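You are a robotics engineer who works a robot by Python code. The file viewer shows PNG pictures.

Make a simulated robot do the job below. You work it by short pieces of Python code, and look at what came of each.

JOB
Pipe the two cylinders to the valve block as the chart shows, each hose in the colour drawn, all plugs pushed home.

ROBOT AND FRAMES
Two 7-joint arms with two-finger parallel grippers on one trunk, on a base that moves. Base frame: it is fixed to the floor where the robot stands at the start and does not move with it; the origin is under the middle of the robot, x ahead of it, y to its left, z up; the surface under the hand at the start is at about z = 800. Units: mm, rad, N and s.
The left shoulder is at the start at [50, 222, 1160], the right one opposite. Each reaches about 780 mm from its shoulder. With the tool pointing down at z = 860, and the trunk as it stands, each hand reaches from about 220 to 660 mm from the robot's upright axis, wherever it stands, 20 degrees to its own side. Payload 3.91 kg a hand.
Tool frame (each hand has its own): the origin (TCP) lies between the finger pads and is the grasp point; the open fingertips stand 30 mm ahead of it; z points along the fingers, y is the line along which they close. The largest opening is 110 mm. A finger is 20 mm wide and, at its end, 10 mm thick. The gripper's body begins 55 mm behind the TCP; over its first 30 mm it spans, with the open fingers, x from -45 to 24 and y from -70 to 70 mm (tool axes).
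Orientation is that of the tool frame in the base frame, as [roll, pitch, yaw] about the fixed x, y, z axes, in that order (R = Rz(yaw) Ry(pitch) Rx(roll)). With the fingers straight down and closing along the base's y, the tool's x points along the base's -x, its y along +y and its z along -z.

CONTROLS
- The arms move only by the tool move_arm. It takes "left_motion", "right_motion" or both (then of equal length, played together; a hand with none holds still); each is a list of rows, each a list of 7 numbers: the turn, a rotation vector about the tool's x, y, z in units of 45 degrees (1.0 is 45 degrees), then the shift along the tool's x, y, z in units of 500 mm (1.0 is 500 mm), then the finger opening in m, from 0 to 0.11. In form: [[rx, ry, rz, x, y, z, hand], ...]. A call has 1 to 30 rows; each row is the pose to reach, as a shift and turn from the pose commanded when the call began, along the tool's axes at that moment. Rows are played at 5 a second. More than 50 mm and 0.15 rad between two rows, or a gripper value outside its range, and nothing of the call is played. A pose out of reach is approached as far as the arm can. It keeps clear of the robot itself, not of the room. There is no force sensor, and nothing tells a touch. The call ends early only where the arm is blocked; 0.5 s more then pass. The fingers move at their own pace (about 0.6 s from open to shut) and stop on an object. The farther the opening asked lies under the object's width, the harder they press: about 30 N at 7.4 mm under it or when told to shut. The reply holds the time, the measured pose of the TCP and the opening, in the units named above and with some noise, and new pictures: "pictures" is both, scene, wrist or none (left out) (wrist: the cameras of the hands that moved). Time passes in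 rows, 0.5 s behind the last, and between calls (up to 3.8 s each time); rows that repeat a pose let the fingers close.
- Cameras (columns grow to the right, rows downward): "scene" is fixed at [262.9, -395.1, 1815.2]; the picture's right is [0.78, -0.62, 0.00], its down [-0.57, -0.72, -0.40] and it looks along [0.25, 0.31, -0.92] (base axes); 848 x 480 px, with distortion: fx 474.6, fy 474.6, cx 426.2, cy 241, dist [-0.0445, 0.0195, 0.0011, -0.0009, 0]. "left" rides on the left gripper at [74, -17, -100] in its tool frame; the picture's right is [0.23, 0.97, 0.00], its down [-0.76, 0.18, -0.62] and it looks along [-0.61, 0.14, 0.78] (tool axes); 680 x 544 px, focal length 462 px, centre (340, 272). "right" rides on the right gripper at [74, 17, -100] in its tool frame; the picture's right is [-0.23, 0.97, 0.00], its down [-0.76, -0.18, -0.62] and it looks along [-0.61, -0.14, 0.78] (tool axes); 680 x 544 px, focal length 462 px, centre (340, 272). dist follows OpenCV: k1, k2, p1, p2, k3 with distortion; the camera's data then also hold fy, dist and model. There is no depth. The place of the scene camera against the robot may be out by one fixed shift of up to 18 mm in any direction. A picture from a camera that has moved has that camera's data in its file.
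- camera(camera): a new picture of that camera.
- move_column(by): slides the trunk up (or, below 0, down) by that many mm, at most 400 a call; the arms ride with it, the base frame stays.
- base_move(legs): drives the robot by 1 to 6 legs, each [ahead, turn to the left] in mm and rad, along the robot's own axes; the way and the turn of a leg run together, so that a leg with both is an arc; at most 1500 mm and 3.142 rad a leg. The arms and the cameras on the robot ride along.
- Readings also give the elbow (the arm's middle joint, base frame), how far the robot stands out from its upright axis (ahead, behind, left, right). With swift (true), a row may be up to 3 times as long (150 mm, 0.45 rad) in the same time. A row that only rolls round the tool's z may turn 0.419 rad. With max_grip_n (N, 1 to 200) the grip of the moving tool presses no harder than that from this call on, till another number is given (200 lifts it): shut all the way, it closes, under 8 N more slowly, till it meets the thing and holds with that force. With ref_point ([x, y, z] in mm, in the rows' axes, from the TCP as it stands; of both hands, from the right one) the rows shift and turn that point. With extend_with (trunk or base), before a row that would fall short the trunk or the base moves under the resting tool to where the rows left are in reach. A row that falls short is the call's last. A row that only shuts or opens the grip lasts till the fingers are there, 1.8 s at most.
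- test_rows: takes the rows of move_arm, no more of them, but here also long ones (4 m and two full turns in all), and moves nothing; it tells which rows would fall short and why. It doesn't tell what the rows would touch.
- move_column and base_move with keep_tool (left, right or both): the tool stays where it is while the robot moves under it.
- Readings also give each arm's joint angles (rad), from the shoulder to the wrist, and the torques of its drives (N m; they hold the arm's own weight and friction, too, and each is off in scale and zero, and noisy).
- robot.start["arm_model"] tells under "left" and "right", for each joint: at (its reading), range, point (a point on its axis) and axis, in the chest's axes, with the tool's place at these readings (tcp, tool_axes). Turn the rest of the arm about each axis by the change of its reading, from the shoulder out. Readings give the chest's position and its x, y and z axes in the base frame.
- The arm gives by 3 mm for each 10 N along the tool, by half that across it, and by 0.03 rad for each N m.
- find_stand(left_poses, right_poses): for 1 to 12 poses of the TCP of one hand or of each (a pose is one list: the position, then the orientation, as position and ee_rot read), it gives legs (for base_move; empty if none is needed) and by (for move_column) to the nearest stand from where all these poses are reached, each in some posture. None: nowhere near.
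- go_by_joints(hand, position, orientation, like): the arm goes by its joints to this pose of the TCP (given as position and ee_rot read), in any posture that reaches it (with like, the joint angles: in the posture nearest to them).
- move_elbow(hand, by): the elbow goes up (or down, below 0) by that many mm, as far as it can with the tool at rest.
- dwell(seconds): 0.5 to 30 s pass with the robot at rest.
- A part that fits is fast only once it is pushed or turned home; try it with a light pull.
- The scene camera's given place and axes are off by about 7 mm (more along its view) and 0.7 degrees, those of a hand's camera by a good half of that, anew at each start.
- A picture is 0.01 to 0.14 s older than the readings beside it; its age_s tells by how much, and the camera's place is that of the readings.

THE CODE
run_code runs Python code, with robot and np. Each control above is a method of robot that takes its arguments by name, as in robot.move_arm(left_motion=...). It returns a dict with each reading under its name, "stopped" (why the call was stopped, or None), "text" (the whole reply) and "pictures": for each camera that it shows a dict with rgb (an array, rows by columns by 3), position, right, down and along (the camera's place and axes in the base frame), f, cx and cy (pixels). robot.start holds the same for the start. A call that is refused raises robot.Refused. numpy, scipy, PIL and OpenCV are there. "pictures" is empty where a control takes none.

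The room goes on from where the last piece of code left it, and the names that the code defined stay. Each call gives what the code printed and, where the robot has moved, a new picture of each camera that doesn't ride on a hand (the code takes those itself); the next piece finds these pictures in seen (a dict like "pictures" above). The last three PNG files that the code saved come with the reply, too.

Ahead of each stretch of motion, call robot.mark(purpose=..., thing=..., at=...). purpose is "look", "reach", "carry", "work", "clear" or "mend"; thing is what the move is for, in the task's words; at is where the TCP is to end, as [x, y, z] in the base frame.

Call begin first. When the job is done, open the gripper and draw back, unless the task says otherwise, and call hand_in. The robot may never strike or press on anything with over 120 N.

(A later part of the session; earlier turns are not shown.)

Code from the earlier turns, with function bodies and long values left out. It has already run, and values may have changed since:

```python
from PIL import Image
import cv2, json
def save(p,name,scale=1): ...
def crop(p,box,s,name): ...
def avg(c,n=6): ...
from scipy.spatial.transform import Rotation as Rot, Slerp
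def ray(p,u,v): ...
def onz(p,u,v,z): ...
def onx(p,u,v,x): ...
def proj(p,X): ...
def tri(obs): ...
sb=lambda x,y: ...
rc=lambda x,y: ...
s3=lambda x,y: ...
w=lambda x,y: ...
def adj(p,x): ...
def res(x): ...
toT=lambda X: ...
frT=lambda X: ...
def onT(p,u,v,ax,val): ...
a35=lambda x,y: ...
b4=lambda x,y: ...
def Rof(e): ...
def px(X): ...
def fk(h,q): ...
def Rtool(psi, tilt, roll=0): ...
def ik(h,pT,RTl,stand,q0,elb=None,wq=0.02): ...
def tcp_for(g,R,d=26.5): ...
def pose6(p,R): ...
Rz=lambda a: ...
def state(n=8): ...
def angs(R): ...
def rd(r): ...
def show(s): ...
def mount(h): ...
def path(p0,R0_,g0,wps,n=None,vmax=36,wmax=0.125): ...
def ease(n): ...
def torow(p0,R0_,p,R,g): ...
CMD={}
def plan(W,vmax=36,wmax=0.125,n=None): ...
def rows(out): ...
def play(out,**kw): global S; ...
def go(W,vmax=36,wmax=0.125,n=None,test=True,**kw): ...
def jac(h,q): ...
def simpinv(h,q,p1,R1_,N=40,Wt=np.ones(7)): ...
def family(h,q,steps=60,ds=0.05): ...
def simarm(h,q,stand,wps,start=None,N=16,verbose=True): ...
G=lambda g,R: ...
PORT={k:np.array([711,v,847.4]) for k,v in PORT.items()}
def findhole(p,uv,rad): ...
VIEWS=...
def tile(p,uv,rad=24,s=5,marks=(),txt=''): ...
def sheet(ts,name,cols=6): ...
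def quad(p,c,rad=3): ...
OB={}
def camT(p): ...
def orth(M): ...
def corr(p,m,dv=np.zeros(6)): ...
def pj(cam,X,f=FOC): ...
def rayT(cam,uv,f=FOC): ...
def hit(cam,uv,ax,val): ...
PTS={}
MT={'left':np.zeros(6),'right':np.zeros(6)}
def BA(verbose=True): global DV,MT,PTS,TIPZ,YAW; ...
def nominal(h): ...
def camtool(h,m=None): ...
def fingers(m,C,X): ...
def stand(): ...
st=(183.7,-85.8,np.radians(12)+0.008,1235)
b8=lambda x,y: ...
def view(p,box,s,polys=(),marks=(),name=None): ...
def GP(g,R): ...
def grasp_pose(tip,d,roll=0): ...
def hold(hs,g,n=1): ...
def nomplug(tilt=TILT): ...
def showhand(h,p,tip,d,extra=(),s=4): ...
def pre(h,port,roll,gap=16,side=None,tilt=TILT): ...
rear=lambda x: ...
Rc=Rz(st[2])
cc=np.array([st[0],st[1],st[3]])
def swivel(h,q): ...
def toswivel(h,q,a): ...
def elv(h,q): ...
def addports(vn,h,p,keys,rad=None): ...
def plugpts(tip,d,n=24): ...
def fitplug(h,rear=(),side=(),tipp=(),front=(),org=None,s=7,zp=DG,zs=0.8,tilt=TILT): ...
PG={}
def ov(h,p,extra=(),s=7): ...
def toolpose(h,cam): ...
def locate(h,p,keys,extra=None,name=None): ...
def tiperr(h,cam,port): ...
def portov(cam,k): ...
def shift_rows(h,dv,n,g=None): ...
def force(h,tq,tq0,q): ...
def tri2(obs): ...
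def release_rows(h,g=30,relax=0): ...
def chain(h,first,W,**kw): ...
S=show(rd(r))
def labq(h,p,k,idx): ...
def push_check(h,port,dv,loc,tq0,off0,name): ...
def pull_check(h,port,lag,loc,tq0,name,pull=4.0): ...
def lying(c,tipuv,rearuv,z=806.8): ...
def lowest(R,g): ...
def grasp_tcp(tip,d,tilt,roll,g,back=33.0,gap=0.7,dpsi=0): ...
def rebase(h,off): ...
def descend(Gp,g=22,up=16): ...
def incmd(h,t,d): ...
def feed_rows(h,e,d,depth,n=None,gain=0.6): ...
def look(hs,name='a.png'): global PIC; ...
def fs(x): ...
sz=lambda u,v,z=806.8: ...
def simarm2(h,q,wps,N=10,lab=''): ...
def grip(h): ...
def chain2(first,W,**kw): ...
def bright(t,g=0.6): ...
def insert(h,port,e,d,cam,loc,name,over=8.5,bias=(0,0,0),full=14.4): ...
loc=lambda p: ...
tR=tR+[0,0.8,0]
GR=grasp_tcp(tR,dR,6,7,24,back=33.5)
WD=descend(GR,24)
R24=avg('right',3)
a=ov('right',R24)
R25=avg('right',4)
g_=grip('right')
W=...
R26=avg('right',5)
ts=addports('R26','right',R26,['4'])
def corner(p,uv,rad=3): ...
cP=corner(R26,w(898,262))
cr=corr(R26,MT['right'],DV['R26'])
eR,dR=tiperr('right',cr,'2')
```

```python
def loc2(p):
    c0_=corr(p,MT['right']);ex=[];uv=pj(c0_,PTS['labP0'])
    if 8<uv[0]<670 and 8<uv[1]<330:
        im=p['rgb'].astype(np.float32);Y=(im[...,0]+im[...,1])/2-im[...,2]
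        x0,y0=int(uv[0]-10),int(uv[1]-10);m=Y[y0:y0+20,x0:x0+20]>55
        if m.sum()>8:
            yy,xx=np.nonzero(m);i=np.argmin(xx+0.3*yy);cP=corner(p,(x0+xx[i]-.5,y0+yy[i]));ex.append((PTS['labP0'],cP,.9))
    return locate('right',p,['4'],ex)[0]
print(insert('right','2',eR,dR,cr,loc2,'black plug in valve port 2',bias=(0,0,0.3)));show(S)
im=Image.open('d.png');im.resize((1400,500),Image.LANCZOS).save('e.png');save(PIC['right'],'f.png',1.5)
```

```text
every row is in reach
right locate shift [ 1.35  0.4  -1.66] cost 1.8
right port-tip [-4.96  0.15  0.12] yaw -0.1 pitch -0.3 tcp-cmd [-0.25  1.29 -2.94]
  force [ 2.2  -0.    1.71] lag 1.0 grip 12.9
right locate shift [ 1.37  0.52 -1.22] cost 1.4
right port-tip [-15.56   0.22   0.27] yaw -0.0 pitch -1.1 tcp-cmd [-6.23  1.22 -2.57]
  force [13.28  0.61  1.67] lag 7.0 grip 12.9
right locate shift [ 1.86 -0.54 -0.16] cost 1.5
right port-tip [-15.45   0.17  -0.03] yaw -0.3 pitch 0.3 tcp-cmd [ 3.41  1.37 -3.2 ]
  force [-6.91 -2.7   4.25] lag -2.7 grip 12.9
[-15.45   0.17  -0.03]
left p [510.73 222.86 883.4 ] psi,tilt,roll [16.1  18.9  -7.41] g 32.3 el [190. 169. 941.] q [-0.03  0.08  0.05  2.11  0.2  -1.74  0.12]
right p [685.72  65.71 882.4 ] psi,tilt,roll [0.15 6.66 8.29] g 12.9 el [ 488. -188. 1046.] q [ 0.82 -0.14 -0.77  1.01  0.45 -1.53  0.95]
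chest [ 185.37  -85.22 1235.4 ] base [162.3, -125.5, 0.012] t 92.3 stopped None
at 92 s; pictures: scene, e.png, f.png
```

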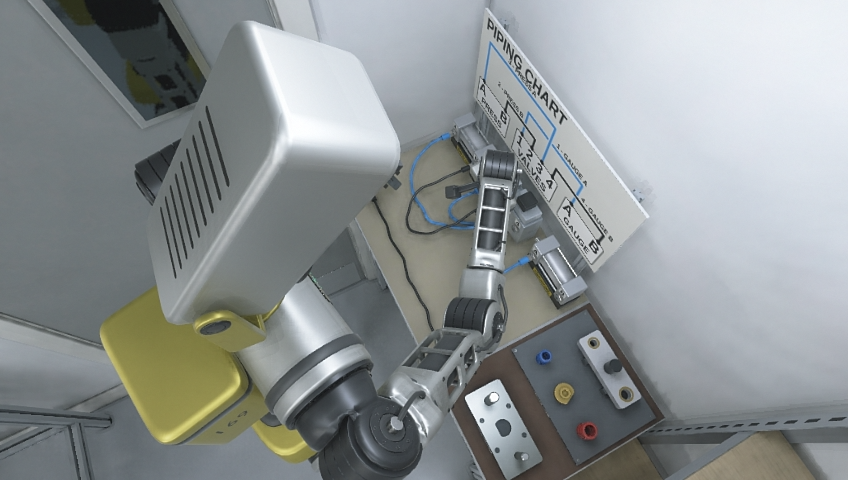

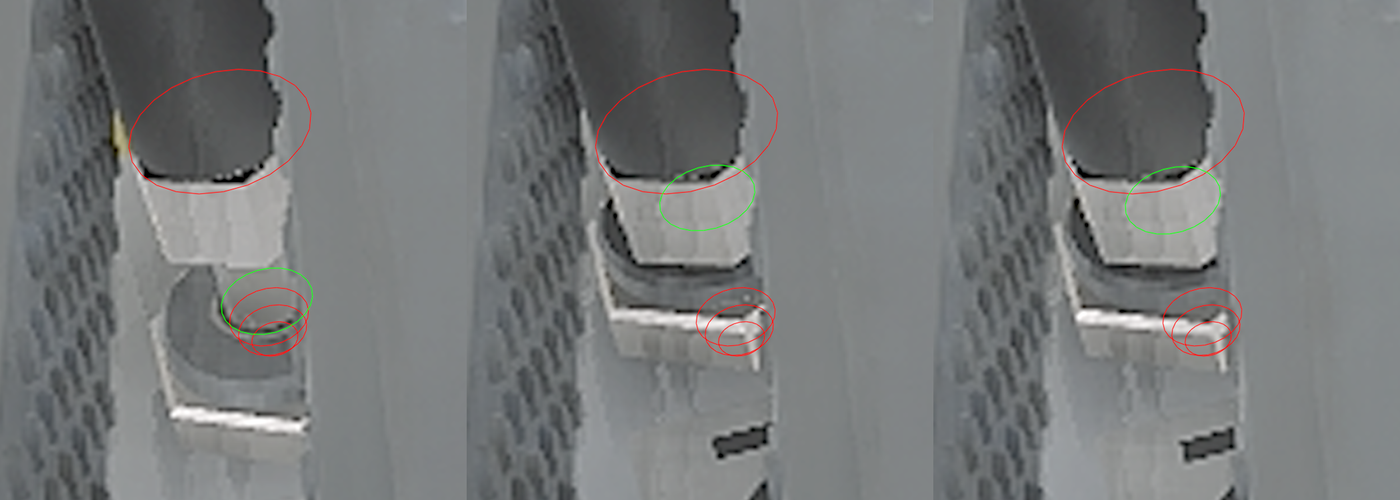

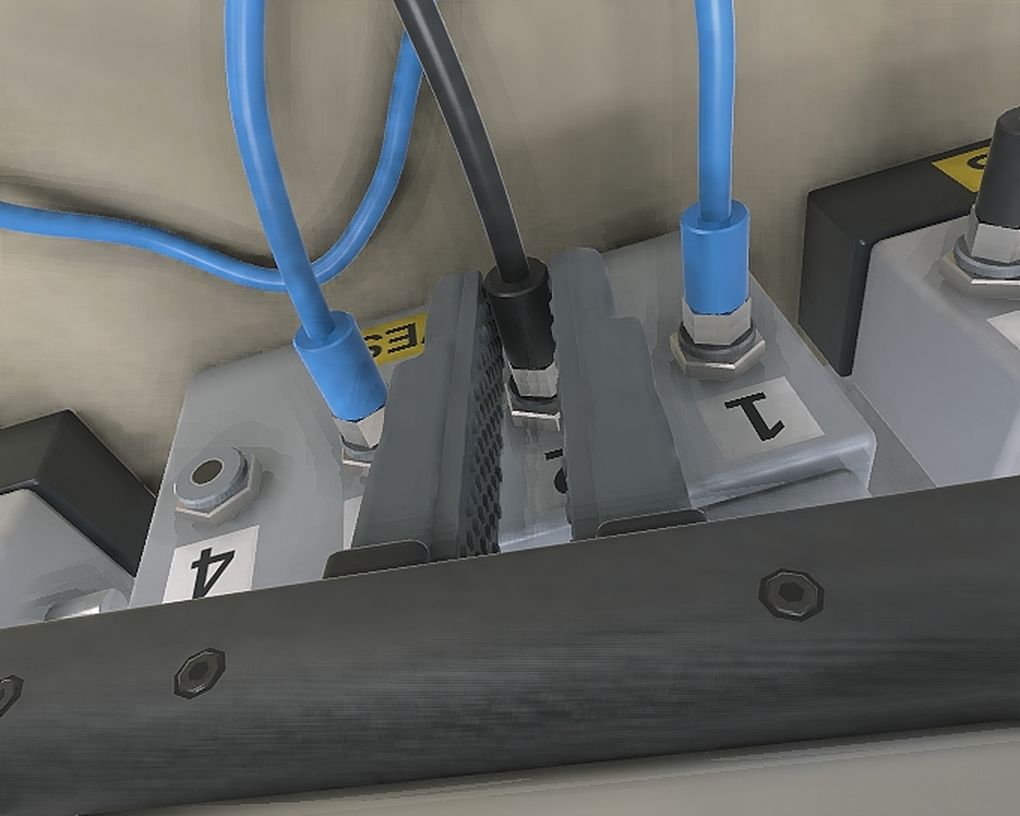

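```python
WR=[(*GP(grip('right')+[-6,-3,30],Rtool(-1,9,8)),25),(*GP((570,-70,888),Rtool(-40,20,22)),28),(*GP((452,-188,844),Rtool(-86,8,17)),28)]
WL=[(*GP((497,222,856),Rtool(50,15,-14)),30),(*GP((476,220,844),Rtool(86,8,-13)),28)]
q=simarm2('right',S['right']['q'],[x[:2] for x in WR],lab='knR pre')
q=simarm2('right',q,[GP((450,-193,807),Rtool(-91,6,8))],lab='grasp')
CR=[GP((458,-190,828),Rtool(-82,10,17)),GP((560,-188,872),Rtool(-38,20,17)),pre('right','GB',8,gap=15,side=-4.5,tilt=6)]
q=simarm2('right',q,CR,lab='GB')
q=simarm2('left',S['left']['q'],[x[:2] for x in WL],lab='knL pre')
q=simarm2('left',q,[GP((474,225,807),Rtool(91,6,-7))],lab='grasp')
CL=[GP((480,205,832),Rtool(84,8,-15)),GP((545,65,884),Rtool(46,20,-20)),GP((632,-5,880),Rtool(10,12,-11)),pre('left','4',-8,gap=15,side=6.5,tilt=6)]
for k in (1,2,3,4): simarm2('left',q,CL[:k],lab='4',N=7)
first={'right':release_rows('right',25,2.5),'left':[CMD['left']]*2}
out=chain2(first,{'left':WL,'right':WR},vmax=36,wmax=0.125)
t=robot.test_rows(**rows(out))['text'];print(len(out['right']),t)
```

```text
knR pre right q [-0.32  0.29 -0.64  2.4  -0.3  -1.87  2.33] el [ 222. -380.  956.] j6min -1.93 elbow v -380..-194 obstacle 175 stretch 250
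grasp right q [-0.31  0.24 -0.51  2.27 -0.13 -1.85  2.33] el [ 222. -368.  953.] j6min -1.86 elbow v -379..-368 obstacle 187 stretch 283
GB right q [ 0.48  0.6  -0.62  1.77  0.78 -1.63  0.87] el [ 442. -419. 1019.] j6min -1.87 elbow v -444..-374 obstacle 71 stretch 401
knL pre left q [-0.13  0.04 -0.03  2.18 -0.05 -1.8   1.32] el [165. 148. 937.] j6min -1.80 elbow v 147..163 obstacle 88 stretch 306
grasp left q [-0.09  0.04 -0.02  2.02 -0.05 -1.8   1.39] el [177. 151. 937.] j6min -1.80 elbow v 146..152 obstacle 108 stretch 345
4 left q [-0.17  0.05 -0.08  2.17 -0.04 -1.71  1.35] el [153. 149. 938.] j6min -1.79 elbow v 149..151 obstacle 110 stretch 309
4 left q [ 0.02  0.04 -0.55  2.15 -0.14 -1.68  1.16] el [206. 148. 938.] j6min -1.76 elbow v 146..151 obstacle 111 stretch 315
4 left q [ 0.48 -0.07 -0.61  1.6   0.26 -1.74  0.67] el [339. 142. 980.] j6min -1.75 elbow v 142..151 obstacle 112 stretch 438
4 left q [ 0.64 -0.14 -0.62  1.25  0.35 -1.69  0.47] el [ 381.  130. 1011.] j6min -1.76 elbow v 130..152 obstacle 111 stretch 499
18 every row is in reach
at 92 s; pictures: scene
```

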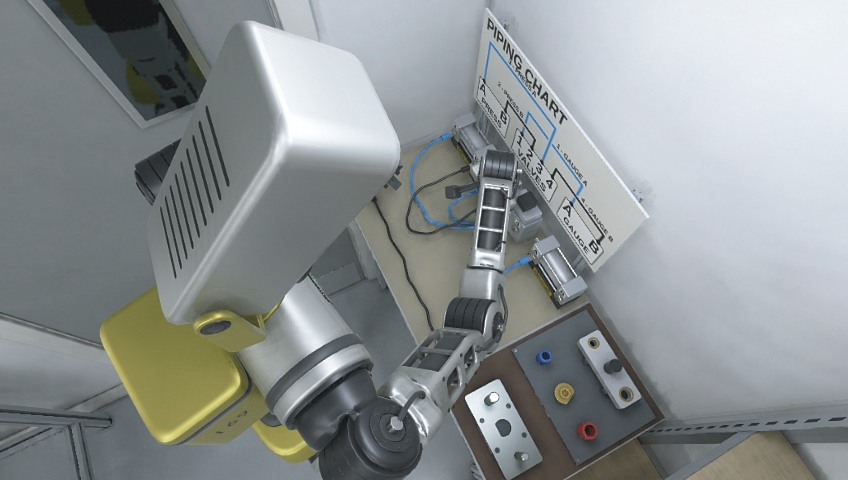

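```python
robot.mark(purpose='reach',thing='last black hose, both plugs',at=list(map(float,frT(WL[-1][0]))))
r=play(out);show(S)
L18=avg('left',4);R27=avg('right',4);save(L18,'a.png',1.5);save(R27,'b.png',1.5)
```

```text
left p [469.05 216.45 870.6 ] psi,tilt,roll [ 86.11   8.06 -13.09] g 27.8 el [170. 125. 937.] q [-0.13 -0.05  0.02  2.19 -0.11 -1.79  1.24]
right p [ 443.14 -183.99  869.  ] psi,tilt,roll [-86.     8.14  16.72] g 27.7 el [ 249. -396.  959.] q [-0.24  0.37 -0.72  2.39 -0.22 -1.9   2.45]
chest [ 184.96  -85.21 1236.1 ] base [162.1, -125.5, 0.012] t 96.3 stopped None
at 96 s; pictures: scene, a.png, b.png
```

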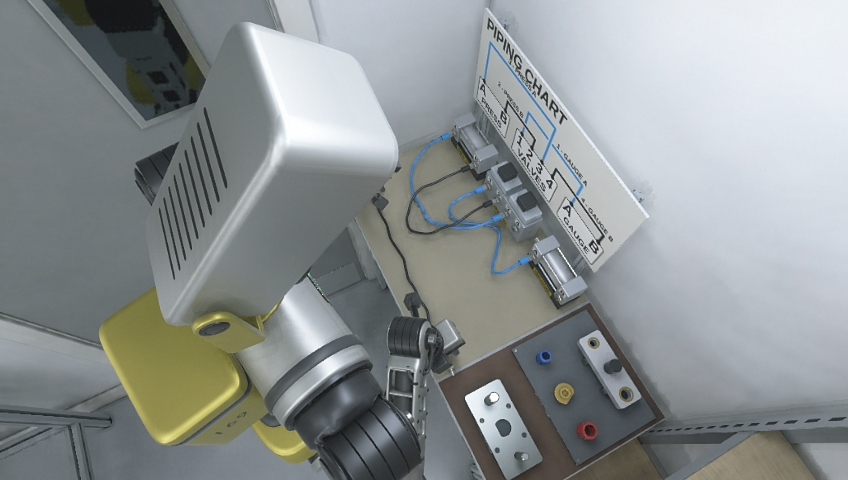

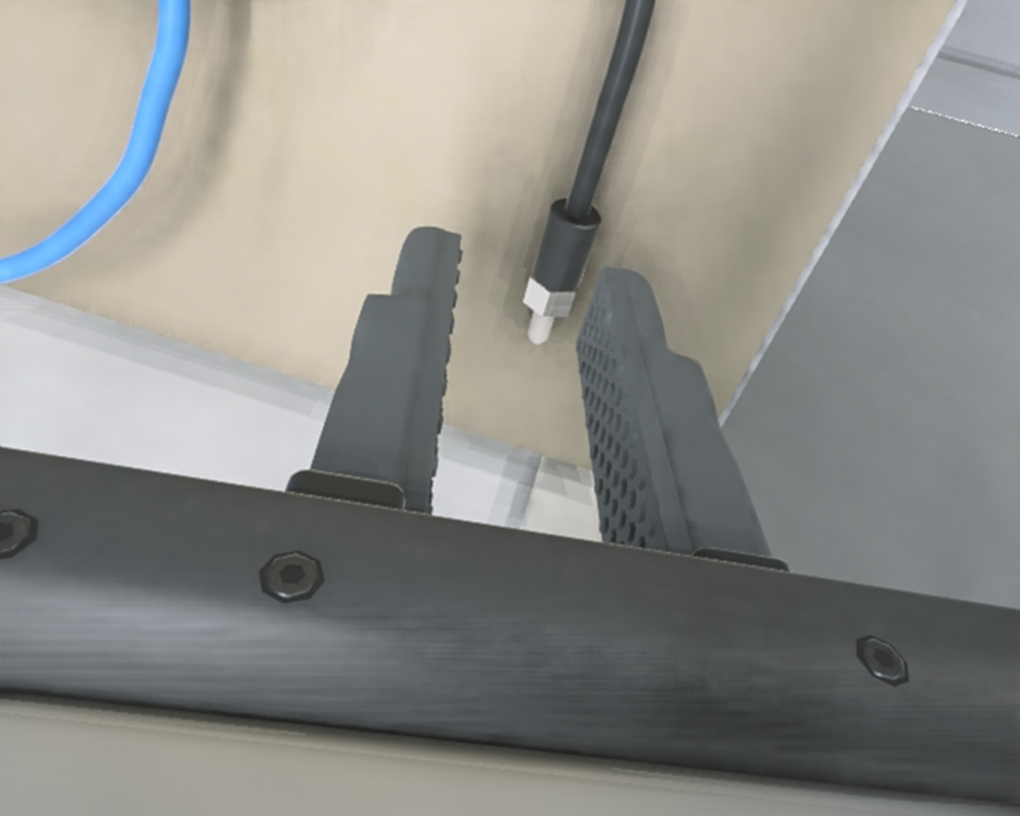

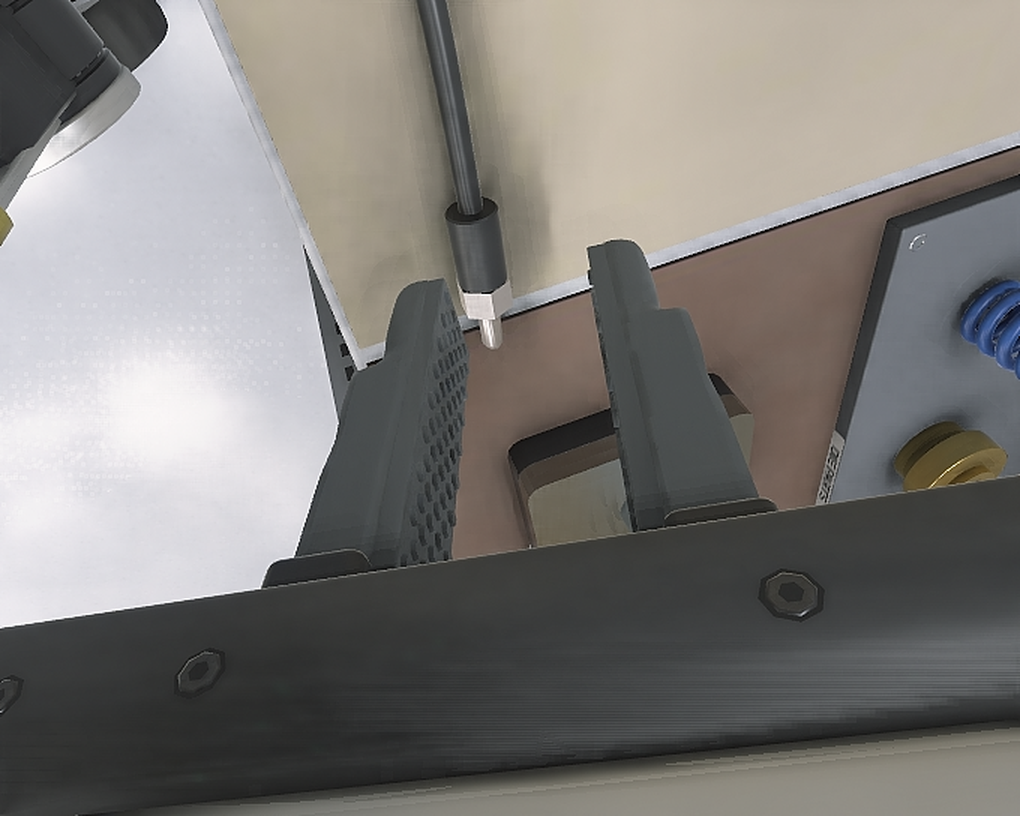

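```python
cl=corr(L18,MT['left']);cr=corr(R27,MT['right'])
tL,dL=lying(cl,w(540,333),w(575,214));tR,dR=lying(cr,w(491,339),w(472,211));print(tL,dL,PTS['tipknL'],tR,dR,PTS['tipknR'])
ocl=toolpose('left',cl)[0]-CMD['left'][0];ocr=toolpose('right',cr)[0]-CMD['right'][0]
print(ocl,S['left']['p']-CMD['left'][0],ocr,S['right']['p']-CMD['right'][0])
a=view(L18,(330,115,420,245),7,[(pj(cl,x),(255,0,0)) for x in plugpts(tL,dL)]);b=view(R27,(275,115,365,245),7,[(pj(cr,x),(255,0,0)) for x in plugpts(tR,dR)])
Image.fromarray(bright(np.hstack([a,b]))).save('a.png')
GL=grasp_tcp(tL,dL,7,-5,24,back=33.5);GR=grasp_tcp(tR,dR,7,5,24,back=33.5);print(GL[2],GR[2])
def desc2(G_,roll,g=24):
    a=angs(G_[1]);return [(G_[0]+[-1,0,16],Rtool(a[0],a[1]+1,roll),g+2),(G_[0],G_[1],g)]
WL,WR=desc2(GL,-9),desc2(GR,11)
qL=simarm('left',S['left']['q'],st,[x[:2] for x in WL],N=5);qR=simarm('right',S['right']['q'],st,[x[:2] for x in WR],N=5)
def simpath(h,q,wps,N=8):
    q=np.array(q,float);p,R,_=fk(h,q);f,T=path(Rc@p+cc,Rc@R,0,[(a,b,0) for a,b in wps]);o=[]
    for s in np.linspace(0,1,N*len(wps))[1:]:
        pp,RR_,_=f(s);pp=Rc.T@(pp-cc);RR_=Rc.T@RR_
        for k in range(3):
            p,R,J=jac(h,q);q=q+np.linalg.pinv(J)@np.r_[(pp-p)/1000,Rot.from_matrix(RR_@R.T).as_rotvec()]
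        el=fk(h,q)[2][3];o.append(np.r_[Rc@el+cc,q[5],np.hypot(el[0],el[1]),swivel(h,q)[0]])
    return q,np.array(o)
for CR in ([GP((460,-186,828),Rtool(-86,10,14)),GP((570,-170,868),Rtool(-60,14,16)),GP((640,-178,870),Rtool(-22,10,12)),pre('right','GB',8,gap=15,side=-4.5,tilt=7)],
           [GP((460,-186,828),Rtool(-88,10,14)),GP((590,-170,860),Rtool(-80,12,14))]):
    q,o=simpath('right',qR,CR);print(o[::3].round(2))
```

```text
len 41.263044221973615
len 42.42088622557137
[474.09 260.18 806.8 ] [0.03 1.   0.  ] [474.11 254.77 807.18] [ 449.3  -224.85  806.8 ] [-0.07 -1.    0.  ] [ 449.32 -223.76  807.26]
[ 0.72  0.1  -1.09] [-0.67 -0.21  0.45] [0.43 0.74 0.13] [-0.77  0.8  -0.66]
26.948589569135017 26.948589569135013
  left q [-0.07 -0.04  0.03  2.01 -0.14 -1.82  1.26] el [187. 130. 937.] margin 0.19 j6 rmin 211 elbow v 125..130
  right q [-0.22  0.29 -0.55  2.23 -0.02 -1.93  2.46] el [ 251. -375.  950.] margin 0.07 j6 rmin 297 elbow v -394..-375
[[ 251.92 -378.92  951.07   -1.92  300.96   10.01]
 [ 260.85 -386.8   952.84   -1.92  310.73   10.76]
 [ 297.47 -382.17  951.16   -1.96  317.46   17.29]
 [ 342.11 -379.64  956.61   -1.93  333.82   24.98]
 [ 364.78 -388.94  965.79   -1.85  353.11   30.39]
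 [ 379.84 -401.11  975.77   -1.77  371.34   35.  ]
 [ 393.59 -411.85  986.37   -1.71  387.77   39.03]
 [ 406.79 -419.66  996.83   -1.66  401.53   42.37]
 [ 419.46 -423.89 1006.39   -1.64  412.18   45.01]
 [ 431.06 -424.7  1014.34   -1.62  419.57   47.18]
 [ 441.68 -422.92 1020.88   -1.61  424.51   49.06]]
[[ 251.91 -378.15  950.84   -1.93  300.2     9.98]
 [ 257.   -383.33  952.     -1.92  306.43    9.67]
 [ 273.04 -376.38  948.98   -1.97  304.01   11.68]
 [ 301.03 -365.01  946.5    -2.    302.86   15.46]
 [ 337.36 -351.13  948.21   -2.    306.62   19.19]]
at 96 s; pictures: a.png
```

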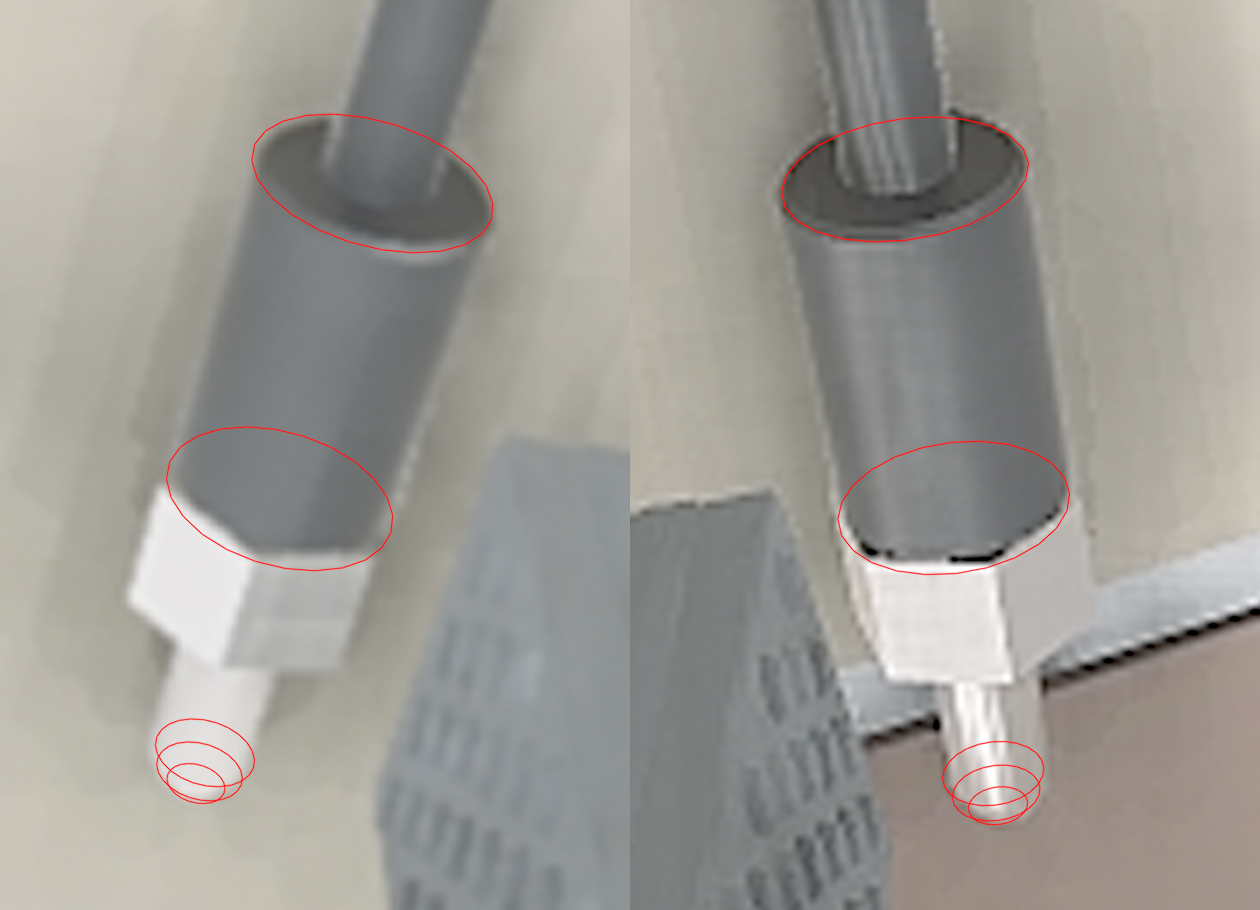

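```python
rebase('left',[0.7,0.1,0.0]);rebase('right',[0.4,0.7,-0.2]);tL=tL+[0,0.6,0]
GL=grasp_tcp(tL,dL,7,-5,24,back=33.5);WL=desc2(GL,-9)
robot.mark(purpose='reach',thing='last black hose, both plugs',at=list(map(float,frT(GL[0]))))
r=go({'left':WL,'right':WR},vmax=11,wmax=0.06);show(S)
L19=avg('left',3);R28=avg('right',3)
PG['left']=incmd('left',tL,dL);PG['right']=incmd('right',tR,dR)
Image.fromarray(bright(np.hstack([ov('left',L19),ov('right',R28)]))).save('a.png')
for h,p in (('left',L19),('right',R28)): print(h,S[h]['p']-CMD[h][0],toolpose(h,corr(p,MT[h]))[0]-CMD[h][0])
DG=26.8;BACK=33
CR=[GP((462,-184,828),Rtool(-87,10,14)),GP((570,-158,866),Rtool(-62,13,17)),GP((642,-168,868),Rtool(-24,10,7)),pre('right','GB',0,gap=15,side=-4.5,tilt=7)]
CL=[GP((481,207,832),Rtool(83,8,-13)),GP((548,70,884),Rtool(46,19,-18)),GP((634,-5,880),Rtool(10,12,-12)),pre('left','4',-9,gap=15,side=6.5,tilt=7)]
for h,W in (('right',CR),('left',CL)): print(simpath(h,S[h]['q'],W)[1][::3].round(2))
```

```text
left p [469.19 223.94 833.5 ] psi,tilt,roll [88.58  6.84 -4.81] g 24.6 el [189. 128. 938.] q [-0.07 -0.05  0.03  2.01 -0.14 -1.82  1.25]
right p [ 449.36 -184.4   832.6 ] psi,tilt,roll [-93.91   7.01   4.75] g 24.2 el [ 253. -373.  948.] q [-0.21  0.28 -0.56  2.22 -0.03 -1.94  2.46]
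chest [ 184.78  -85.35 1236.1 ] base [162.1, -125.5, 0.012] t 98.3 stopped None
left [-1.54 -0.13  0.15] [ 0.12 -0.42 -0.6 ]
right [-0.1   3.59 -0.75] [-0.43  1.85  1.26]
[[ 252.64 -376.22  950.19   -1.93  298.49    9.47]
 [ 264.01 -382.81  951.34   -1.93  307.68   10.74]
 [ 303.79 -375.23  949.5    -1.95  313.36   17.27]
 [ 347.31 -371.16  955.27   -1.91  328.93   24.31]
 [ 368.85 -380.54  964.2    -1.83  348.07   29.48]
 [ 388.32 -388.38  974.12   -1.78  365.27   33.76]
 [ 407.36 -393.29  984.76   -1.76  380.23   37.32]
 [ 424.13 -396.54  995.39   -1.76  392.89   40.35]
 [ 437.15 -399.69 1005.14   -1.75  403.44   43.11]
 [ 447.41 -402.31 1013.77   -1.73  411.97   45.79]
 [ 455.21 -404.69 1021.12   -1.72  418.82   48.44]]
[[ 178.04  125.79  937.25   -1.79  211.67   -3.44]
 [ 166.51  120.92  938.03   -1.75  207.43   -4.23]
 [ 169.29  118.13  938.08   -1.74  204.44   -5.45]
 [ 179.72  115.86  937.92   -1.74  201.7    -6.06]
 [ 196.27  114.97  938.19   -1.72  201.16   -5.32]
 [ 216.51  116.76  939.52   -1.7   205.2    -3.55]
 [ 243.79  118.49  943.62   -1.71  212.95   -1.39]
 [ 275.67  119.31  951.89   -1.73  224.79    0.89]
 [ 308.7   119.07  964.75   -1.75  239.99    3.22]
 [ 339.99  117.55  981.59   -1.75  256.47    5.6 ]
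 [ 369.85  113.48 1002.99   -1.7   272.7     8.25]]
at 98 s; pictures: scene, a.png
```

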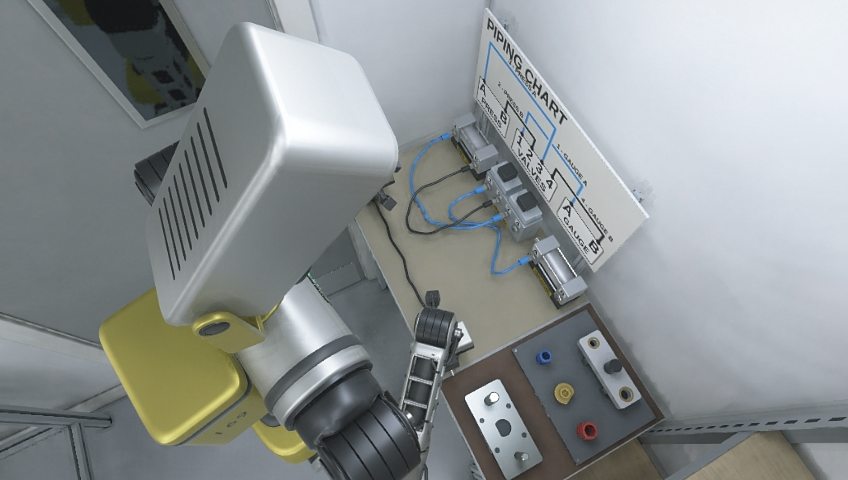

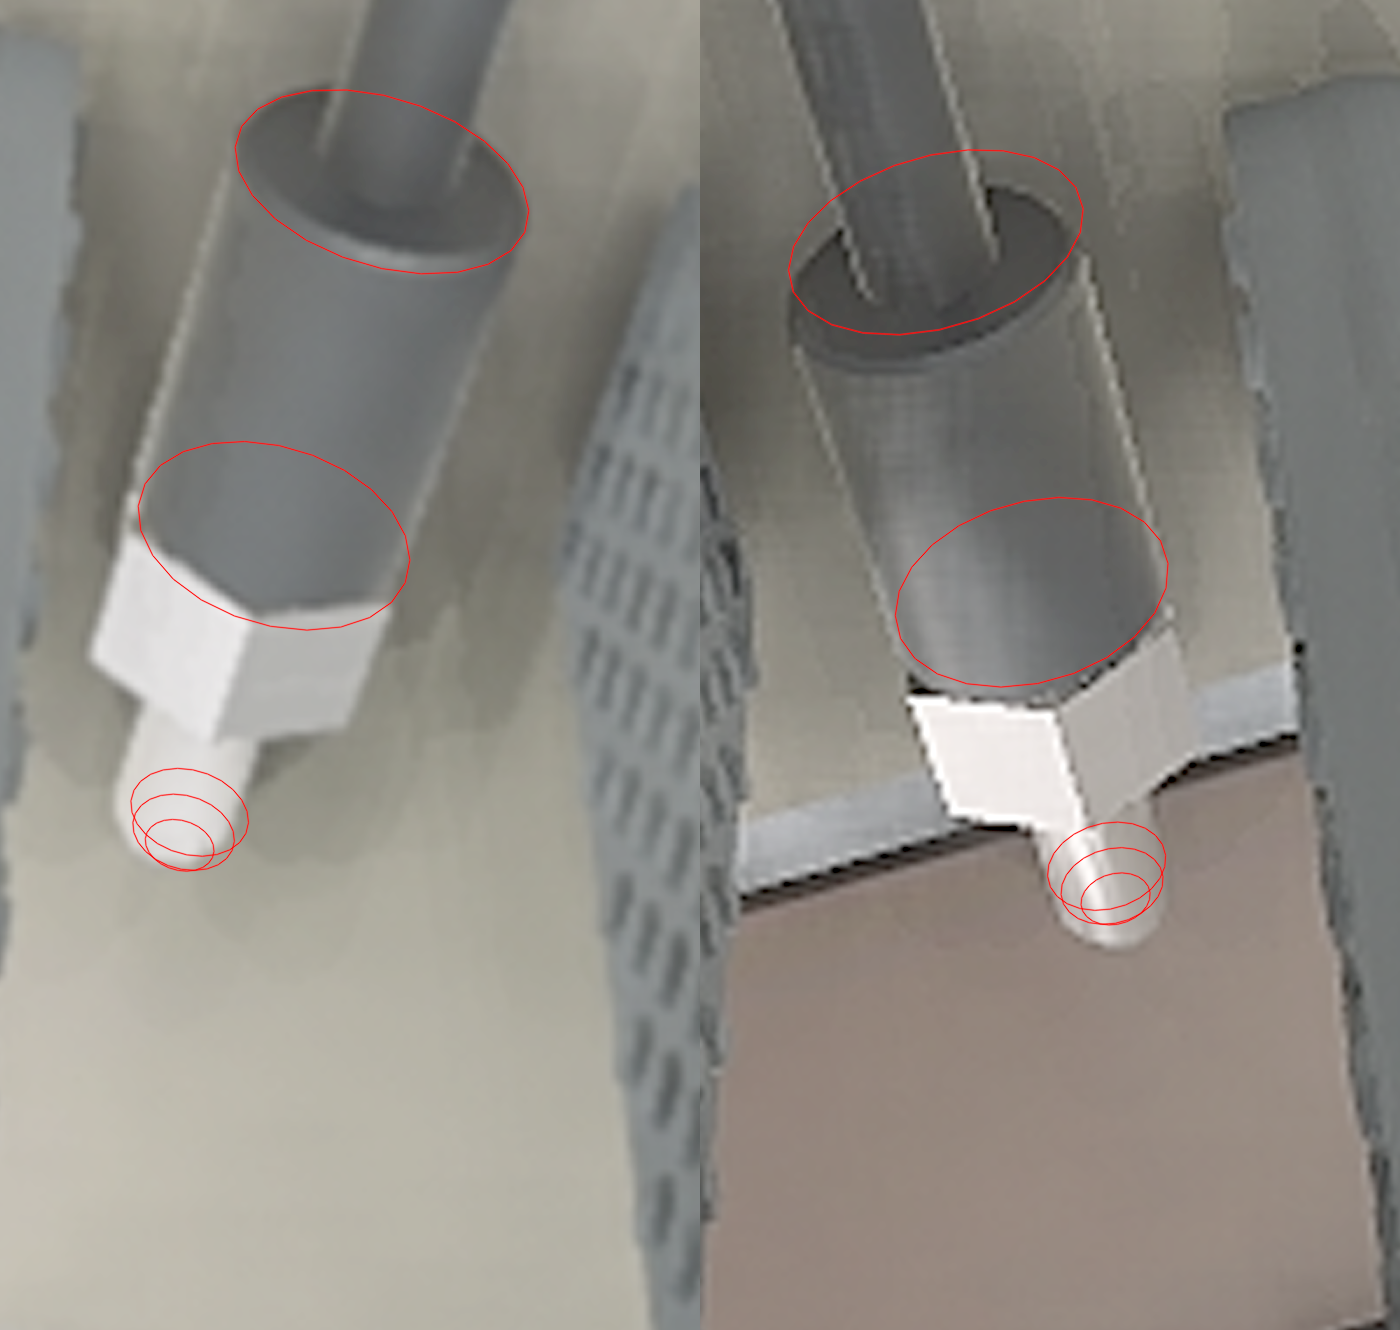

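```python
for CL in ([GP((482,222,830),Rtool(74,10,-10)),GP((560,140,886),Rtool(30,20,-14)),GP((636,15,882),Rtool(6,12,-11)),pre('left','4',-9,gap=15,side=6.5,tilt=7)],
           [GP((482,218,830),Rtool(70,11,-10)),GP((545,110,886),Rtool(22,22,-14)),GP((632,5,882),Rtool(4,13,-11)),pre('left','4',-9,gap=15,side=6.5,tilt=7)]):
    o=simpath('left',S['left']['q'],CL)[1];print(o[::3].round(2))
    out=plan({'left':[(*x,0) for x in CL],'right':[(*x,0) for x in CR]},vmax=26,wmax=0.12)
    print(len(out['left']),[int(np.linalg.norm(rear(a)-rear(b))) for a,b in zip(out['left'],out['right'])],robot.test_rows(**rows(out))['text'])
```

```text
[[ 181.69  131.92  936.92   -1.81  217.73   -2.2 ]
 [ 172.34  141.93  936.99   -1.78  228.01    0.61]
 [ 171.32  153.57  937.26   -1.77  239.69    3.24]
 [ 176.81  163.94  937.65   -1.76  249.84    5.28]
 [ 188.26  172.13  938.29   -1.76  257.97    6.8 ]
 [ 204.69  177.35  939.53   -1.74  263.99    7.92]
 [ 224.79  179.06  941.8    -1.73  268.03    8.69]
 [ 256.31  172.05  947.06   -1.74  267.88    8.57]
 [ 297.03  156.    959.1    -1.76  267.04    8.28]
 [ 336.96  137.11  978.64   -1.77  270.51    8.65]
 [ 371.21  117.5  1003.63   -1.7   276.57    9.8 ]]
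18 [401, 396, 388, 376, 361, 345, 329, 313, 299, 284, 267, 247, 226, 207, 190, 176, 168, 165] every row is in reach
[[ 181.57  132.29  936.91   -1.81  218.1    -2.11]
 [ 170.43  142.67  937.07   -1.77  228.86    0.85]
 [ 165.01  154.16  937.63   -1.75  240.69    3.63]
 [ 164.12  164.68  938.31   -1.74  251.24    5.82]
 [ 168.84  173.08  938.78   -1.72  259.31    7.34]
 [ 180.35  178.35  939.     -1.71  264.17    8.27]
 [ 198.45  179.38  939.42   -1.7   265.59    8.71]
 [ 228.1   173.51  941.62   -1.71  263.08    8.56]
 [ 277.54  156.71  951.98   -1.74  260.03    8.12]
 [ 328.09  136.42  973.59   -1.76  265.01    8.44]
 [ 371.09  117.13 1003.56   -1.7   276.21    9.66]]
19 [401, 396, 388, 377, 363, 347, 330, 314, 297, 282, 267, 251, 233, 214, 196, 182, 172, 167, 165] every row is in reach
at 98 s; pictures: scene
```

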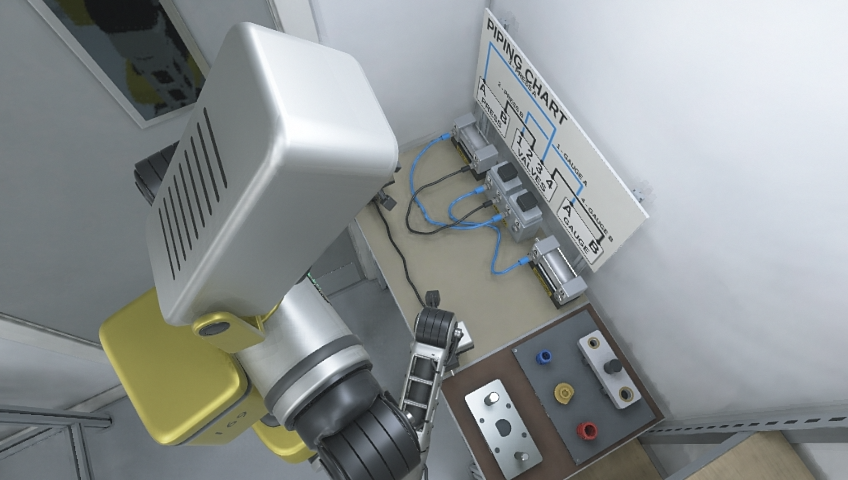

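```python
r=hold(['left','right'],0);print(S['left']['g'],S['right']['g'])
if 11.5<S['left']['g']<15 and 11.5<S['right']['g']<15:
    CR[-1]=(CR[-1][0]-[2,0,0],CR[-1][1])
    robot.mark(purpose='carry',thing='last black hose to valve port 4 and GAUGE B',at=list(map(float,frT(CL[-1][0]))))
    r=go({'left':[(*x,0) for x in CL],'right':[(*x,0) for x in CR]},vmax=24,wmax=0.115);show(S)
L20=avg('left',5);R29=avg('right',5)
Image.fromarray(bright(np.hstack([view(L20,(300,150,400,340),7),view(R29,(310,150,410,340),7)]),0.7)).save('a.png')
Image.fromarray(np.hstack([L20['rgb'],R29['rgb']])).save('b.png')
```

```text
12.7 12.9
left p [656.63 -14.8  883.4 ] psi,tilt,roll [ 0.46  7.14 -9.13] g 12.7 el [ 372.  114. 1002.] q [ 0.59 -0.19 -0.54  1.27  0.27 -1.7   0.42]
right p [ 653.61 -181.47  880.  ] psi,tilt,roll [-0.01  6.99 -0.03] g 12.9 el [ 458. -404. 1020.] q [ 0.54  0.56 -0.73  1.77  0.68 -1.72  0.93]
chest [ 184.88  -85.33 1235.9 ] base [162.1, -125.5, 0.012] t 103.4 stopped None
at 103 s; pictures: scene, a.png, b.png
```

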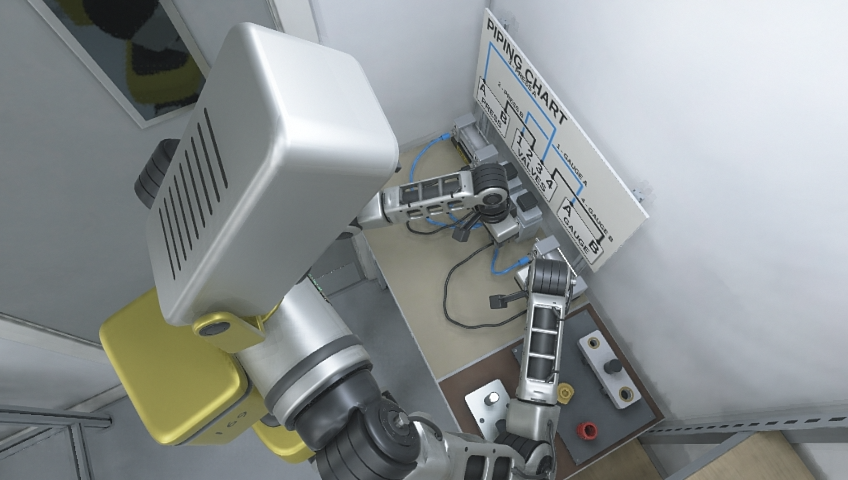

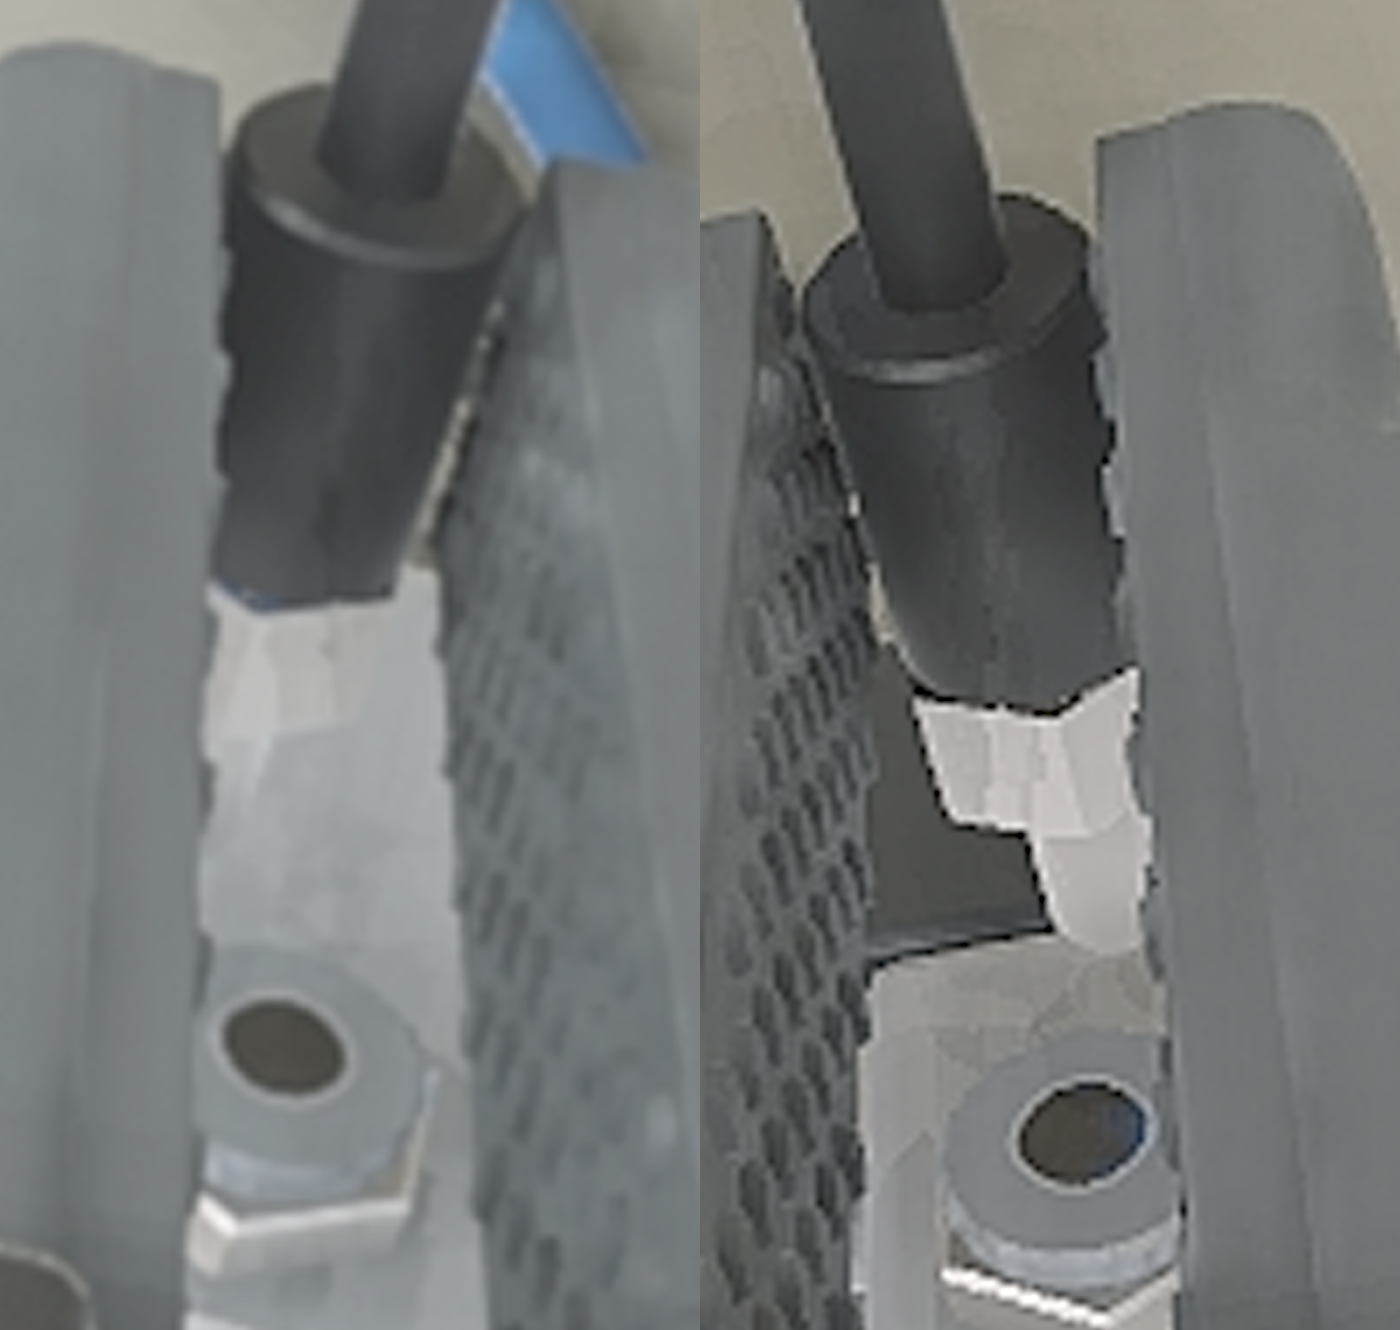

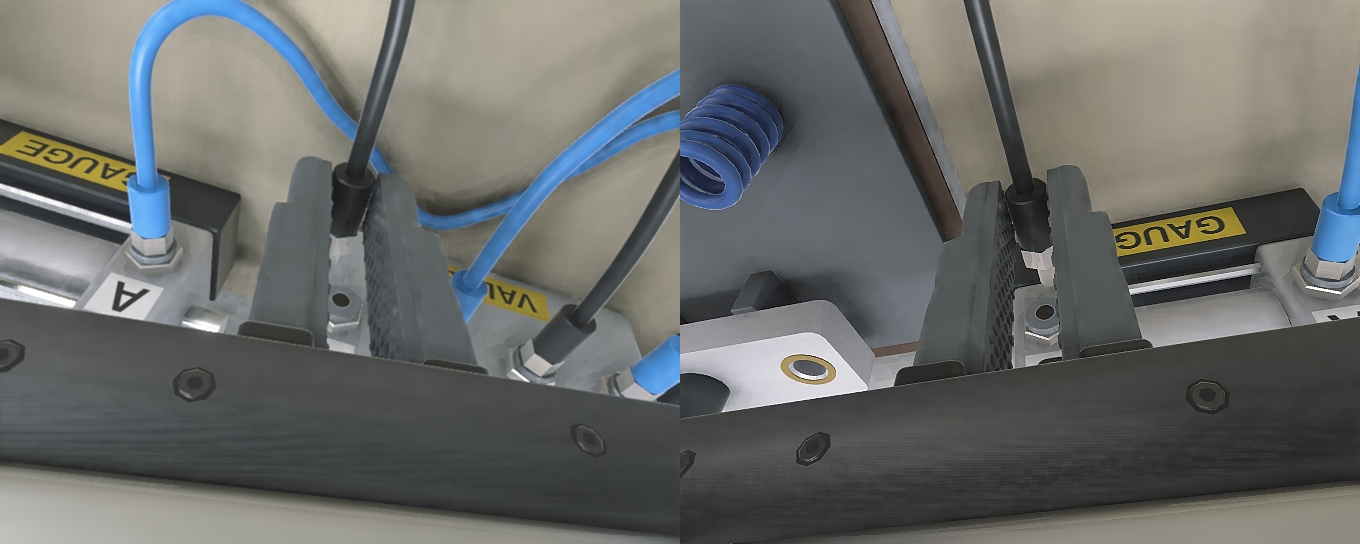

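```python
VIEWS['L20']=('left',L20);VIEWS['R29']=('right',R29)
OB['L20','4']=(np.array([300+284/7,150+1048/7]),.4);OB['R29','GB']=(np.array([310+382/7,150+1134/7]),.4)
ts=[]
for vn,h,p,k,idx in (('L20','left',L20,'V',[1,2]),('L20','left',L20,'G',[0]),('R29','right',R29,'G',[1,2])):
    for i,x in zip(idx,labq(h,p,k,idx)): OB[vn,'lab%s%d'%(k,i)]=(x[1],.7);ts.append(tile(p,x[1],15,6,[(x[1],(255,0,0))]))
sheet(ts,'b.png',5);BA()
PG['left']=fitplug('left',rear=[(231,150),(250,195),(300,238),(380,266),(450,268),(505,243),(522,205),(490,140),(315,82),(262,100)],side=[(490,300),(445,430),(400,560)],tipp=[(268,760),(252,812),(232,848),(207,865)],zp=26.8,tilt=7)
PG['right']=fitplug('right',rear=[(102,315),(125,358),(200,383),(285,368),(358,320),(392,260),(372,218),(320,195),(135,250)],side=[(125,400),(160,520),(195,650)],tipp=[(335,850),(348,910),(372,942),(410,954),(438,947)],zp=26.8,tilt=7)
cl=corr(L20,MT['left'],DV['L20']);cr=corr(R29,MT['right'],DV['R29'])
eL,dL=tiperr('left',cl,'4');eR,dR=tiperr('right',cr,'GB')
Image.fromarray(bright(np.hstack([ov('left',L20,portov(cl,'4')),ov('right',R29,portov(cr,'GB'))]),.7)).save('a.png')
```

```text
cost 48.827950648405 n 226
left [-2.86  1.78  3.7 ] [-0.35  0.09 -0.19] sd [0.3 0.5 0.6] [0.13 0.1  0.07]
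right [-1.88  0.4   3.6 ] [ 0.11 -0.43 -0.09] sd [0.24 0.43 0.58] [0.1  0.08 0.05]
port u 707.70 slope -0.0002 z 855.85 tipz 807.26 sd [0.46 0.   0.72 0.93]
{'1': [707.7, 108.7, 855.9], '2': [707.7, 68.7, 855.9], '3': [707.7, 28.8, 855.8], '4': [707.7, -11.2, 855.9], 'GA': [707.7, -85.4, 855.9], 'GB': [707.7, -187.4, 855.8], 'PA': [707.6, 274.0, 855.8], 'PB': [707.7, 172.2, 855.9], 'fin': [9.8, 0.9, 29.5], 'tipbfL': [680.9, 267.6, 807.2], 'tipbfR': [680.3, -211.3, 807.6], 'tipbnL': [620.9, 265.3, 807.1], 'tipbnR': [636.7, -213.2, 807.3], 'tipkmL': [551.8, 90.5, 807.2], 'tipkmR': [550.8, -389.0, 807.3], 'tipknL': [474.1, 254.8, 807.2], 'tipknR': [449.4, -223.7, 807.3]}
{'L0': [0.4, -0.5, 0.4], 'L1': [0.6, -0.2, 0.5], 'L10': [-0.2, 0.2, 0.2], 'L16': [-0.4, 0.2, 0.9], 'L2': [-0.7, 0.1, 0.9], 'L20': [-0.9, 0.7, 0.1], 'L3': [-1.0, 0.6, 1.1], 'L4': [-0.6, -0.6, -0.2], 'L7': [-0.1, 0.3, 0.7], 'L8': [-0.2, 0.2, 0.3], 'R0': [1.0, -0.3, 0.4], 'R1': [-0.1, 0.0, -0.0], 'R10': [0.3, 0.3, -0.1], 'R15': [-0.3, -0.3, -0.1], 'R18': [1.0, -1.0, -0.7], 'R2': [0.0, -0.1, -1.0], 'R22': [0.9, 0.7, -0.4], 'R26': [0.2, -0.0, -0.5], 'R29': [0.2, -0.8, 0.2], 'R5': [-0.6, 0.0, -0.6], 'R8': [0.3, 0.8, -0.7], 'R9': [0.2, -0.2, -1.5]}
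big [(('L8', 'labP3'), [-0.0, -3.1])]
left tip ahead 33.29 y -0.30 z 26.82 pitch 7.33 yaw 0.49 cost 5.8
right tip ahead 35.75 y -0.09 z 26.62 pitch 7.44 yaw -0.42 cost 2.9
left port-tip [13.2   8.82 -0.79] yaw 0.8 pitch -0.3 tcp-cmd [ 1.42 -2.48 -0.05]
right port-tip [14.52 -4.85  0.59] yaw -0.4 pitch -0.6 tcp-cmd [-0.23  0.76 -0.35]
at 103 s; pictures: b.png, a.png
```

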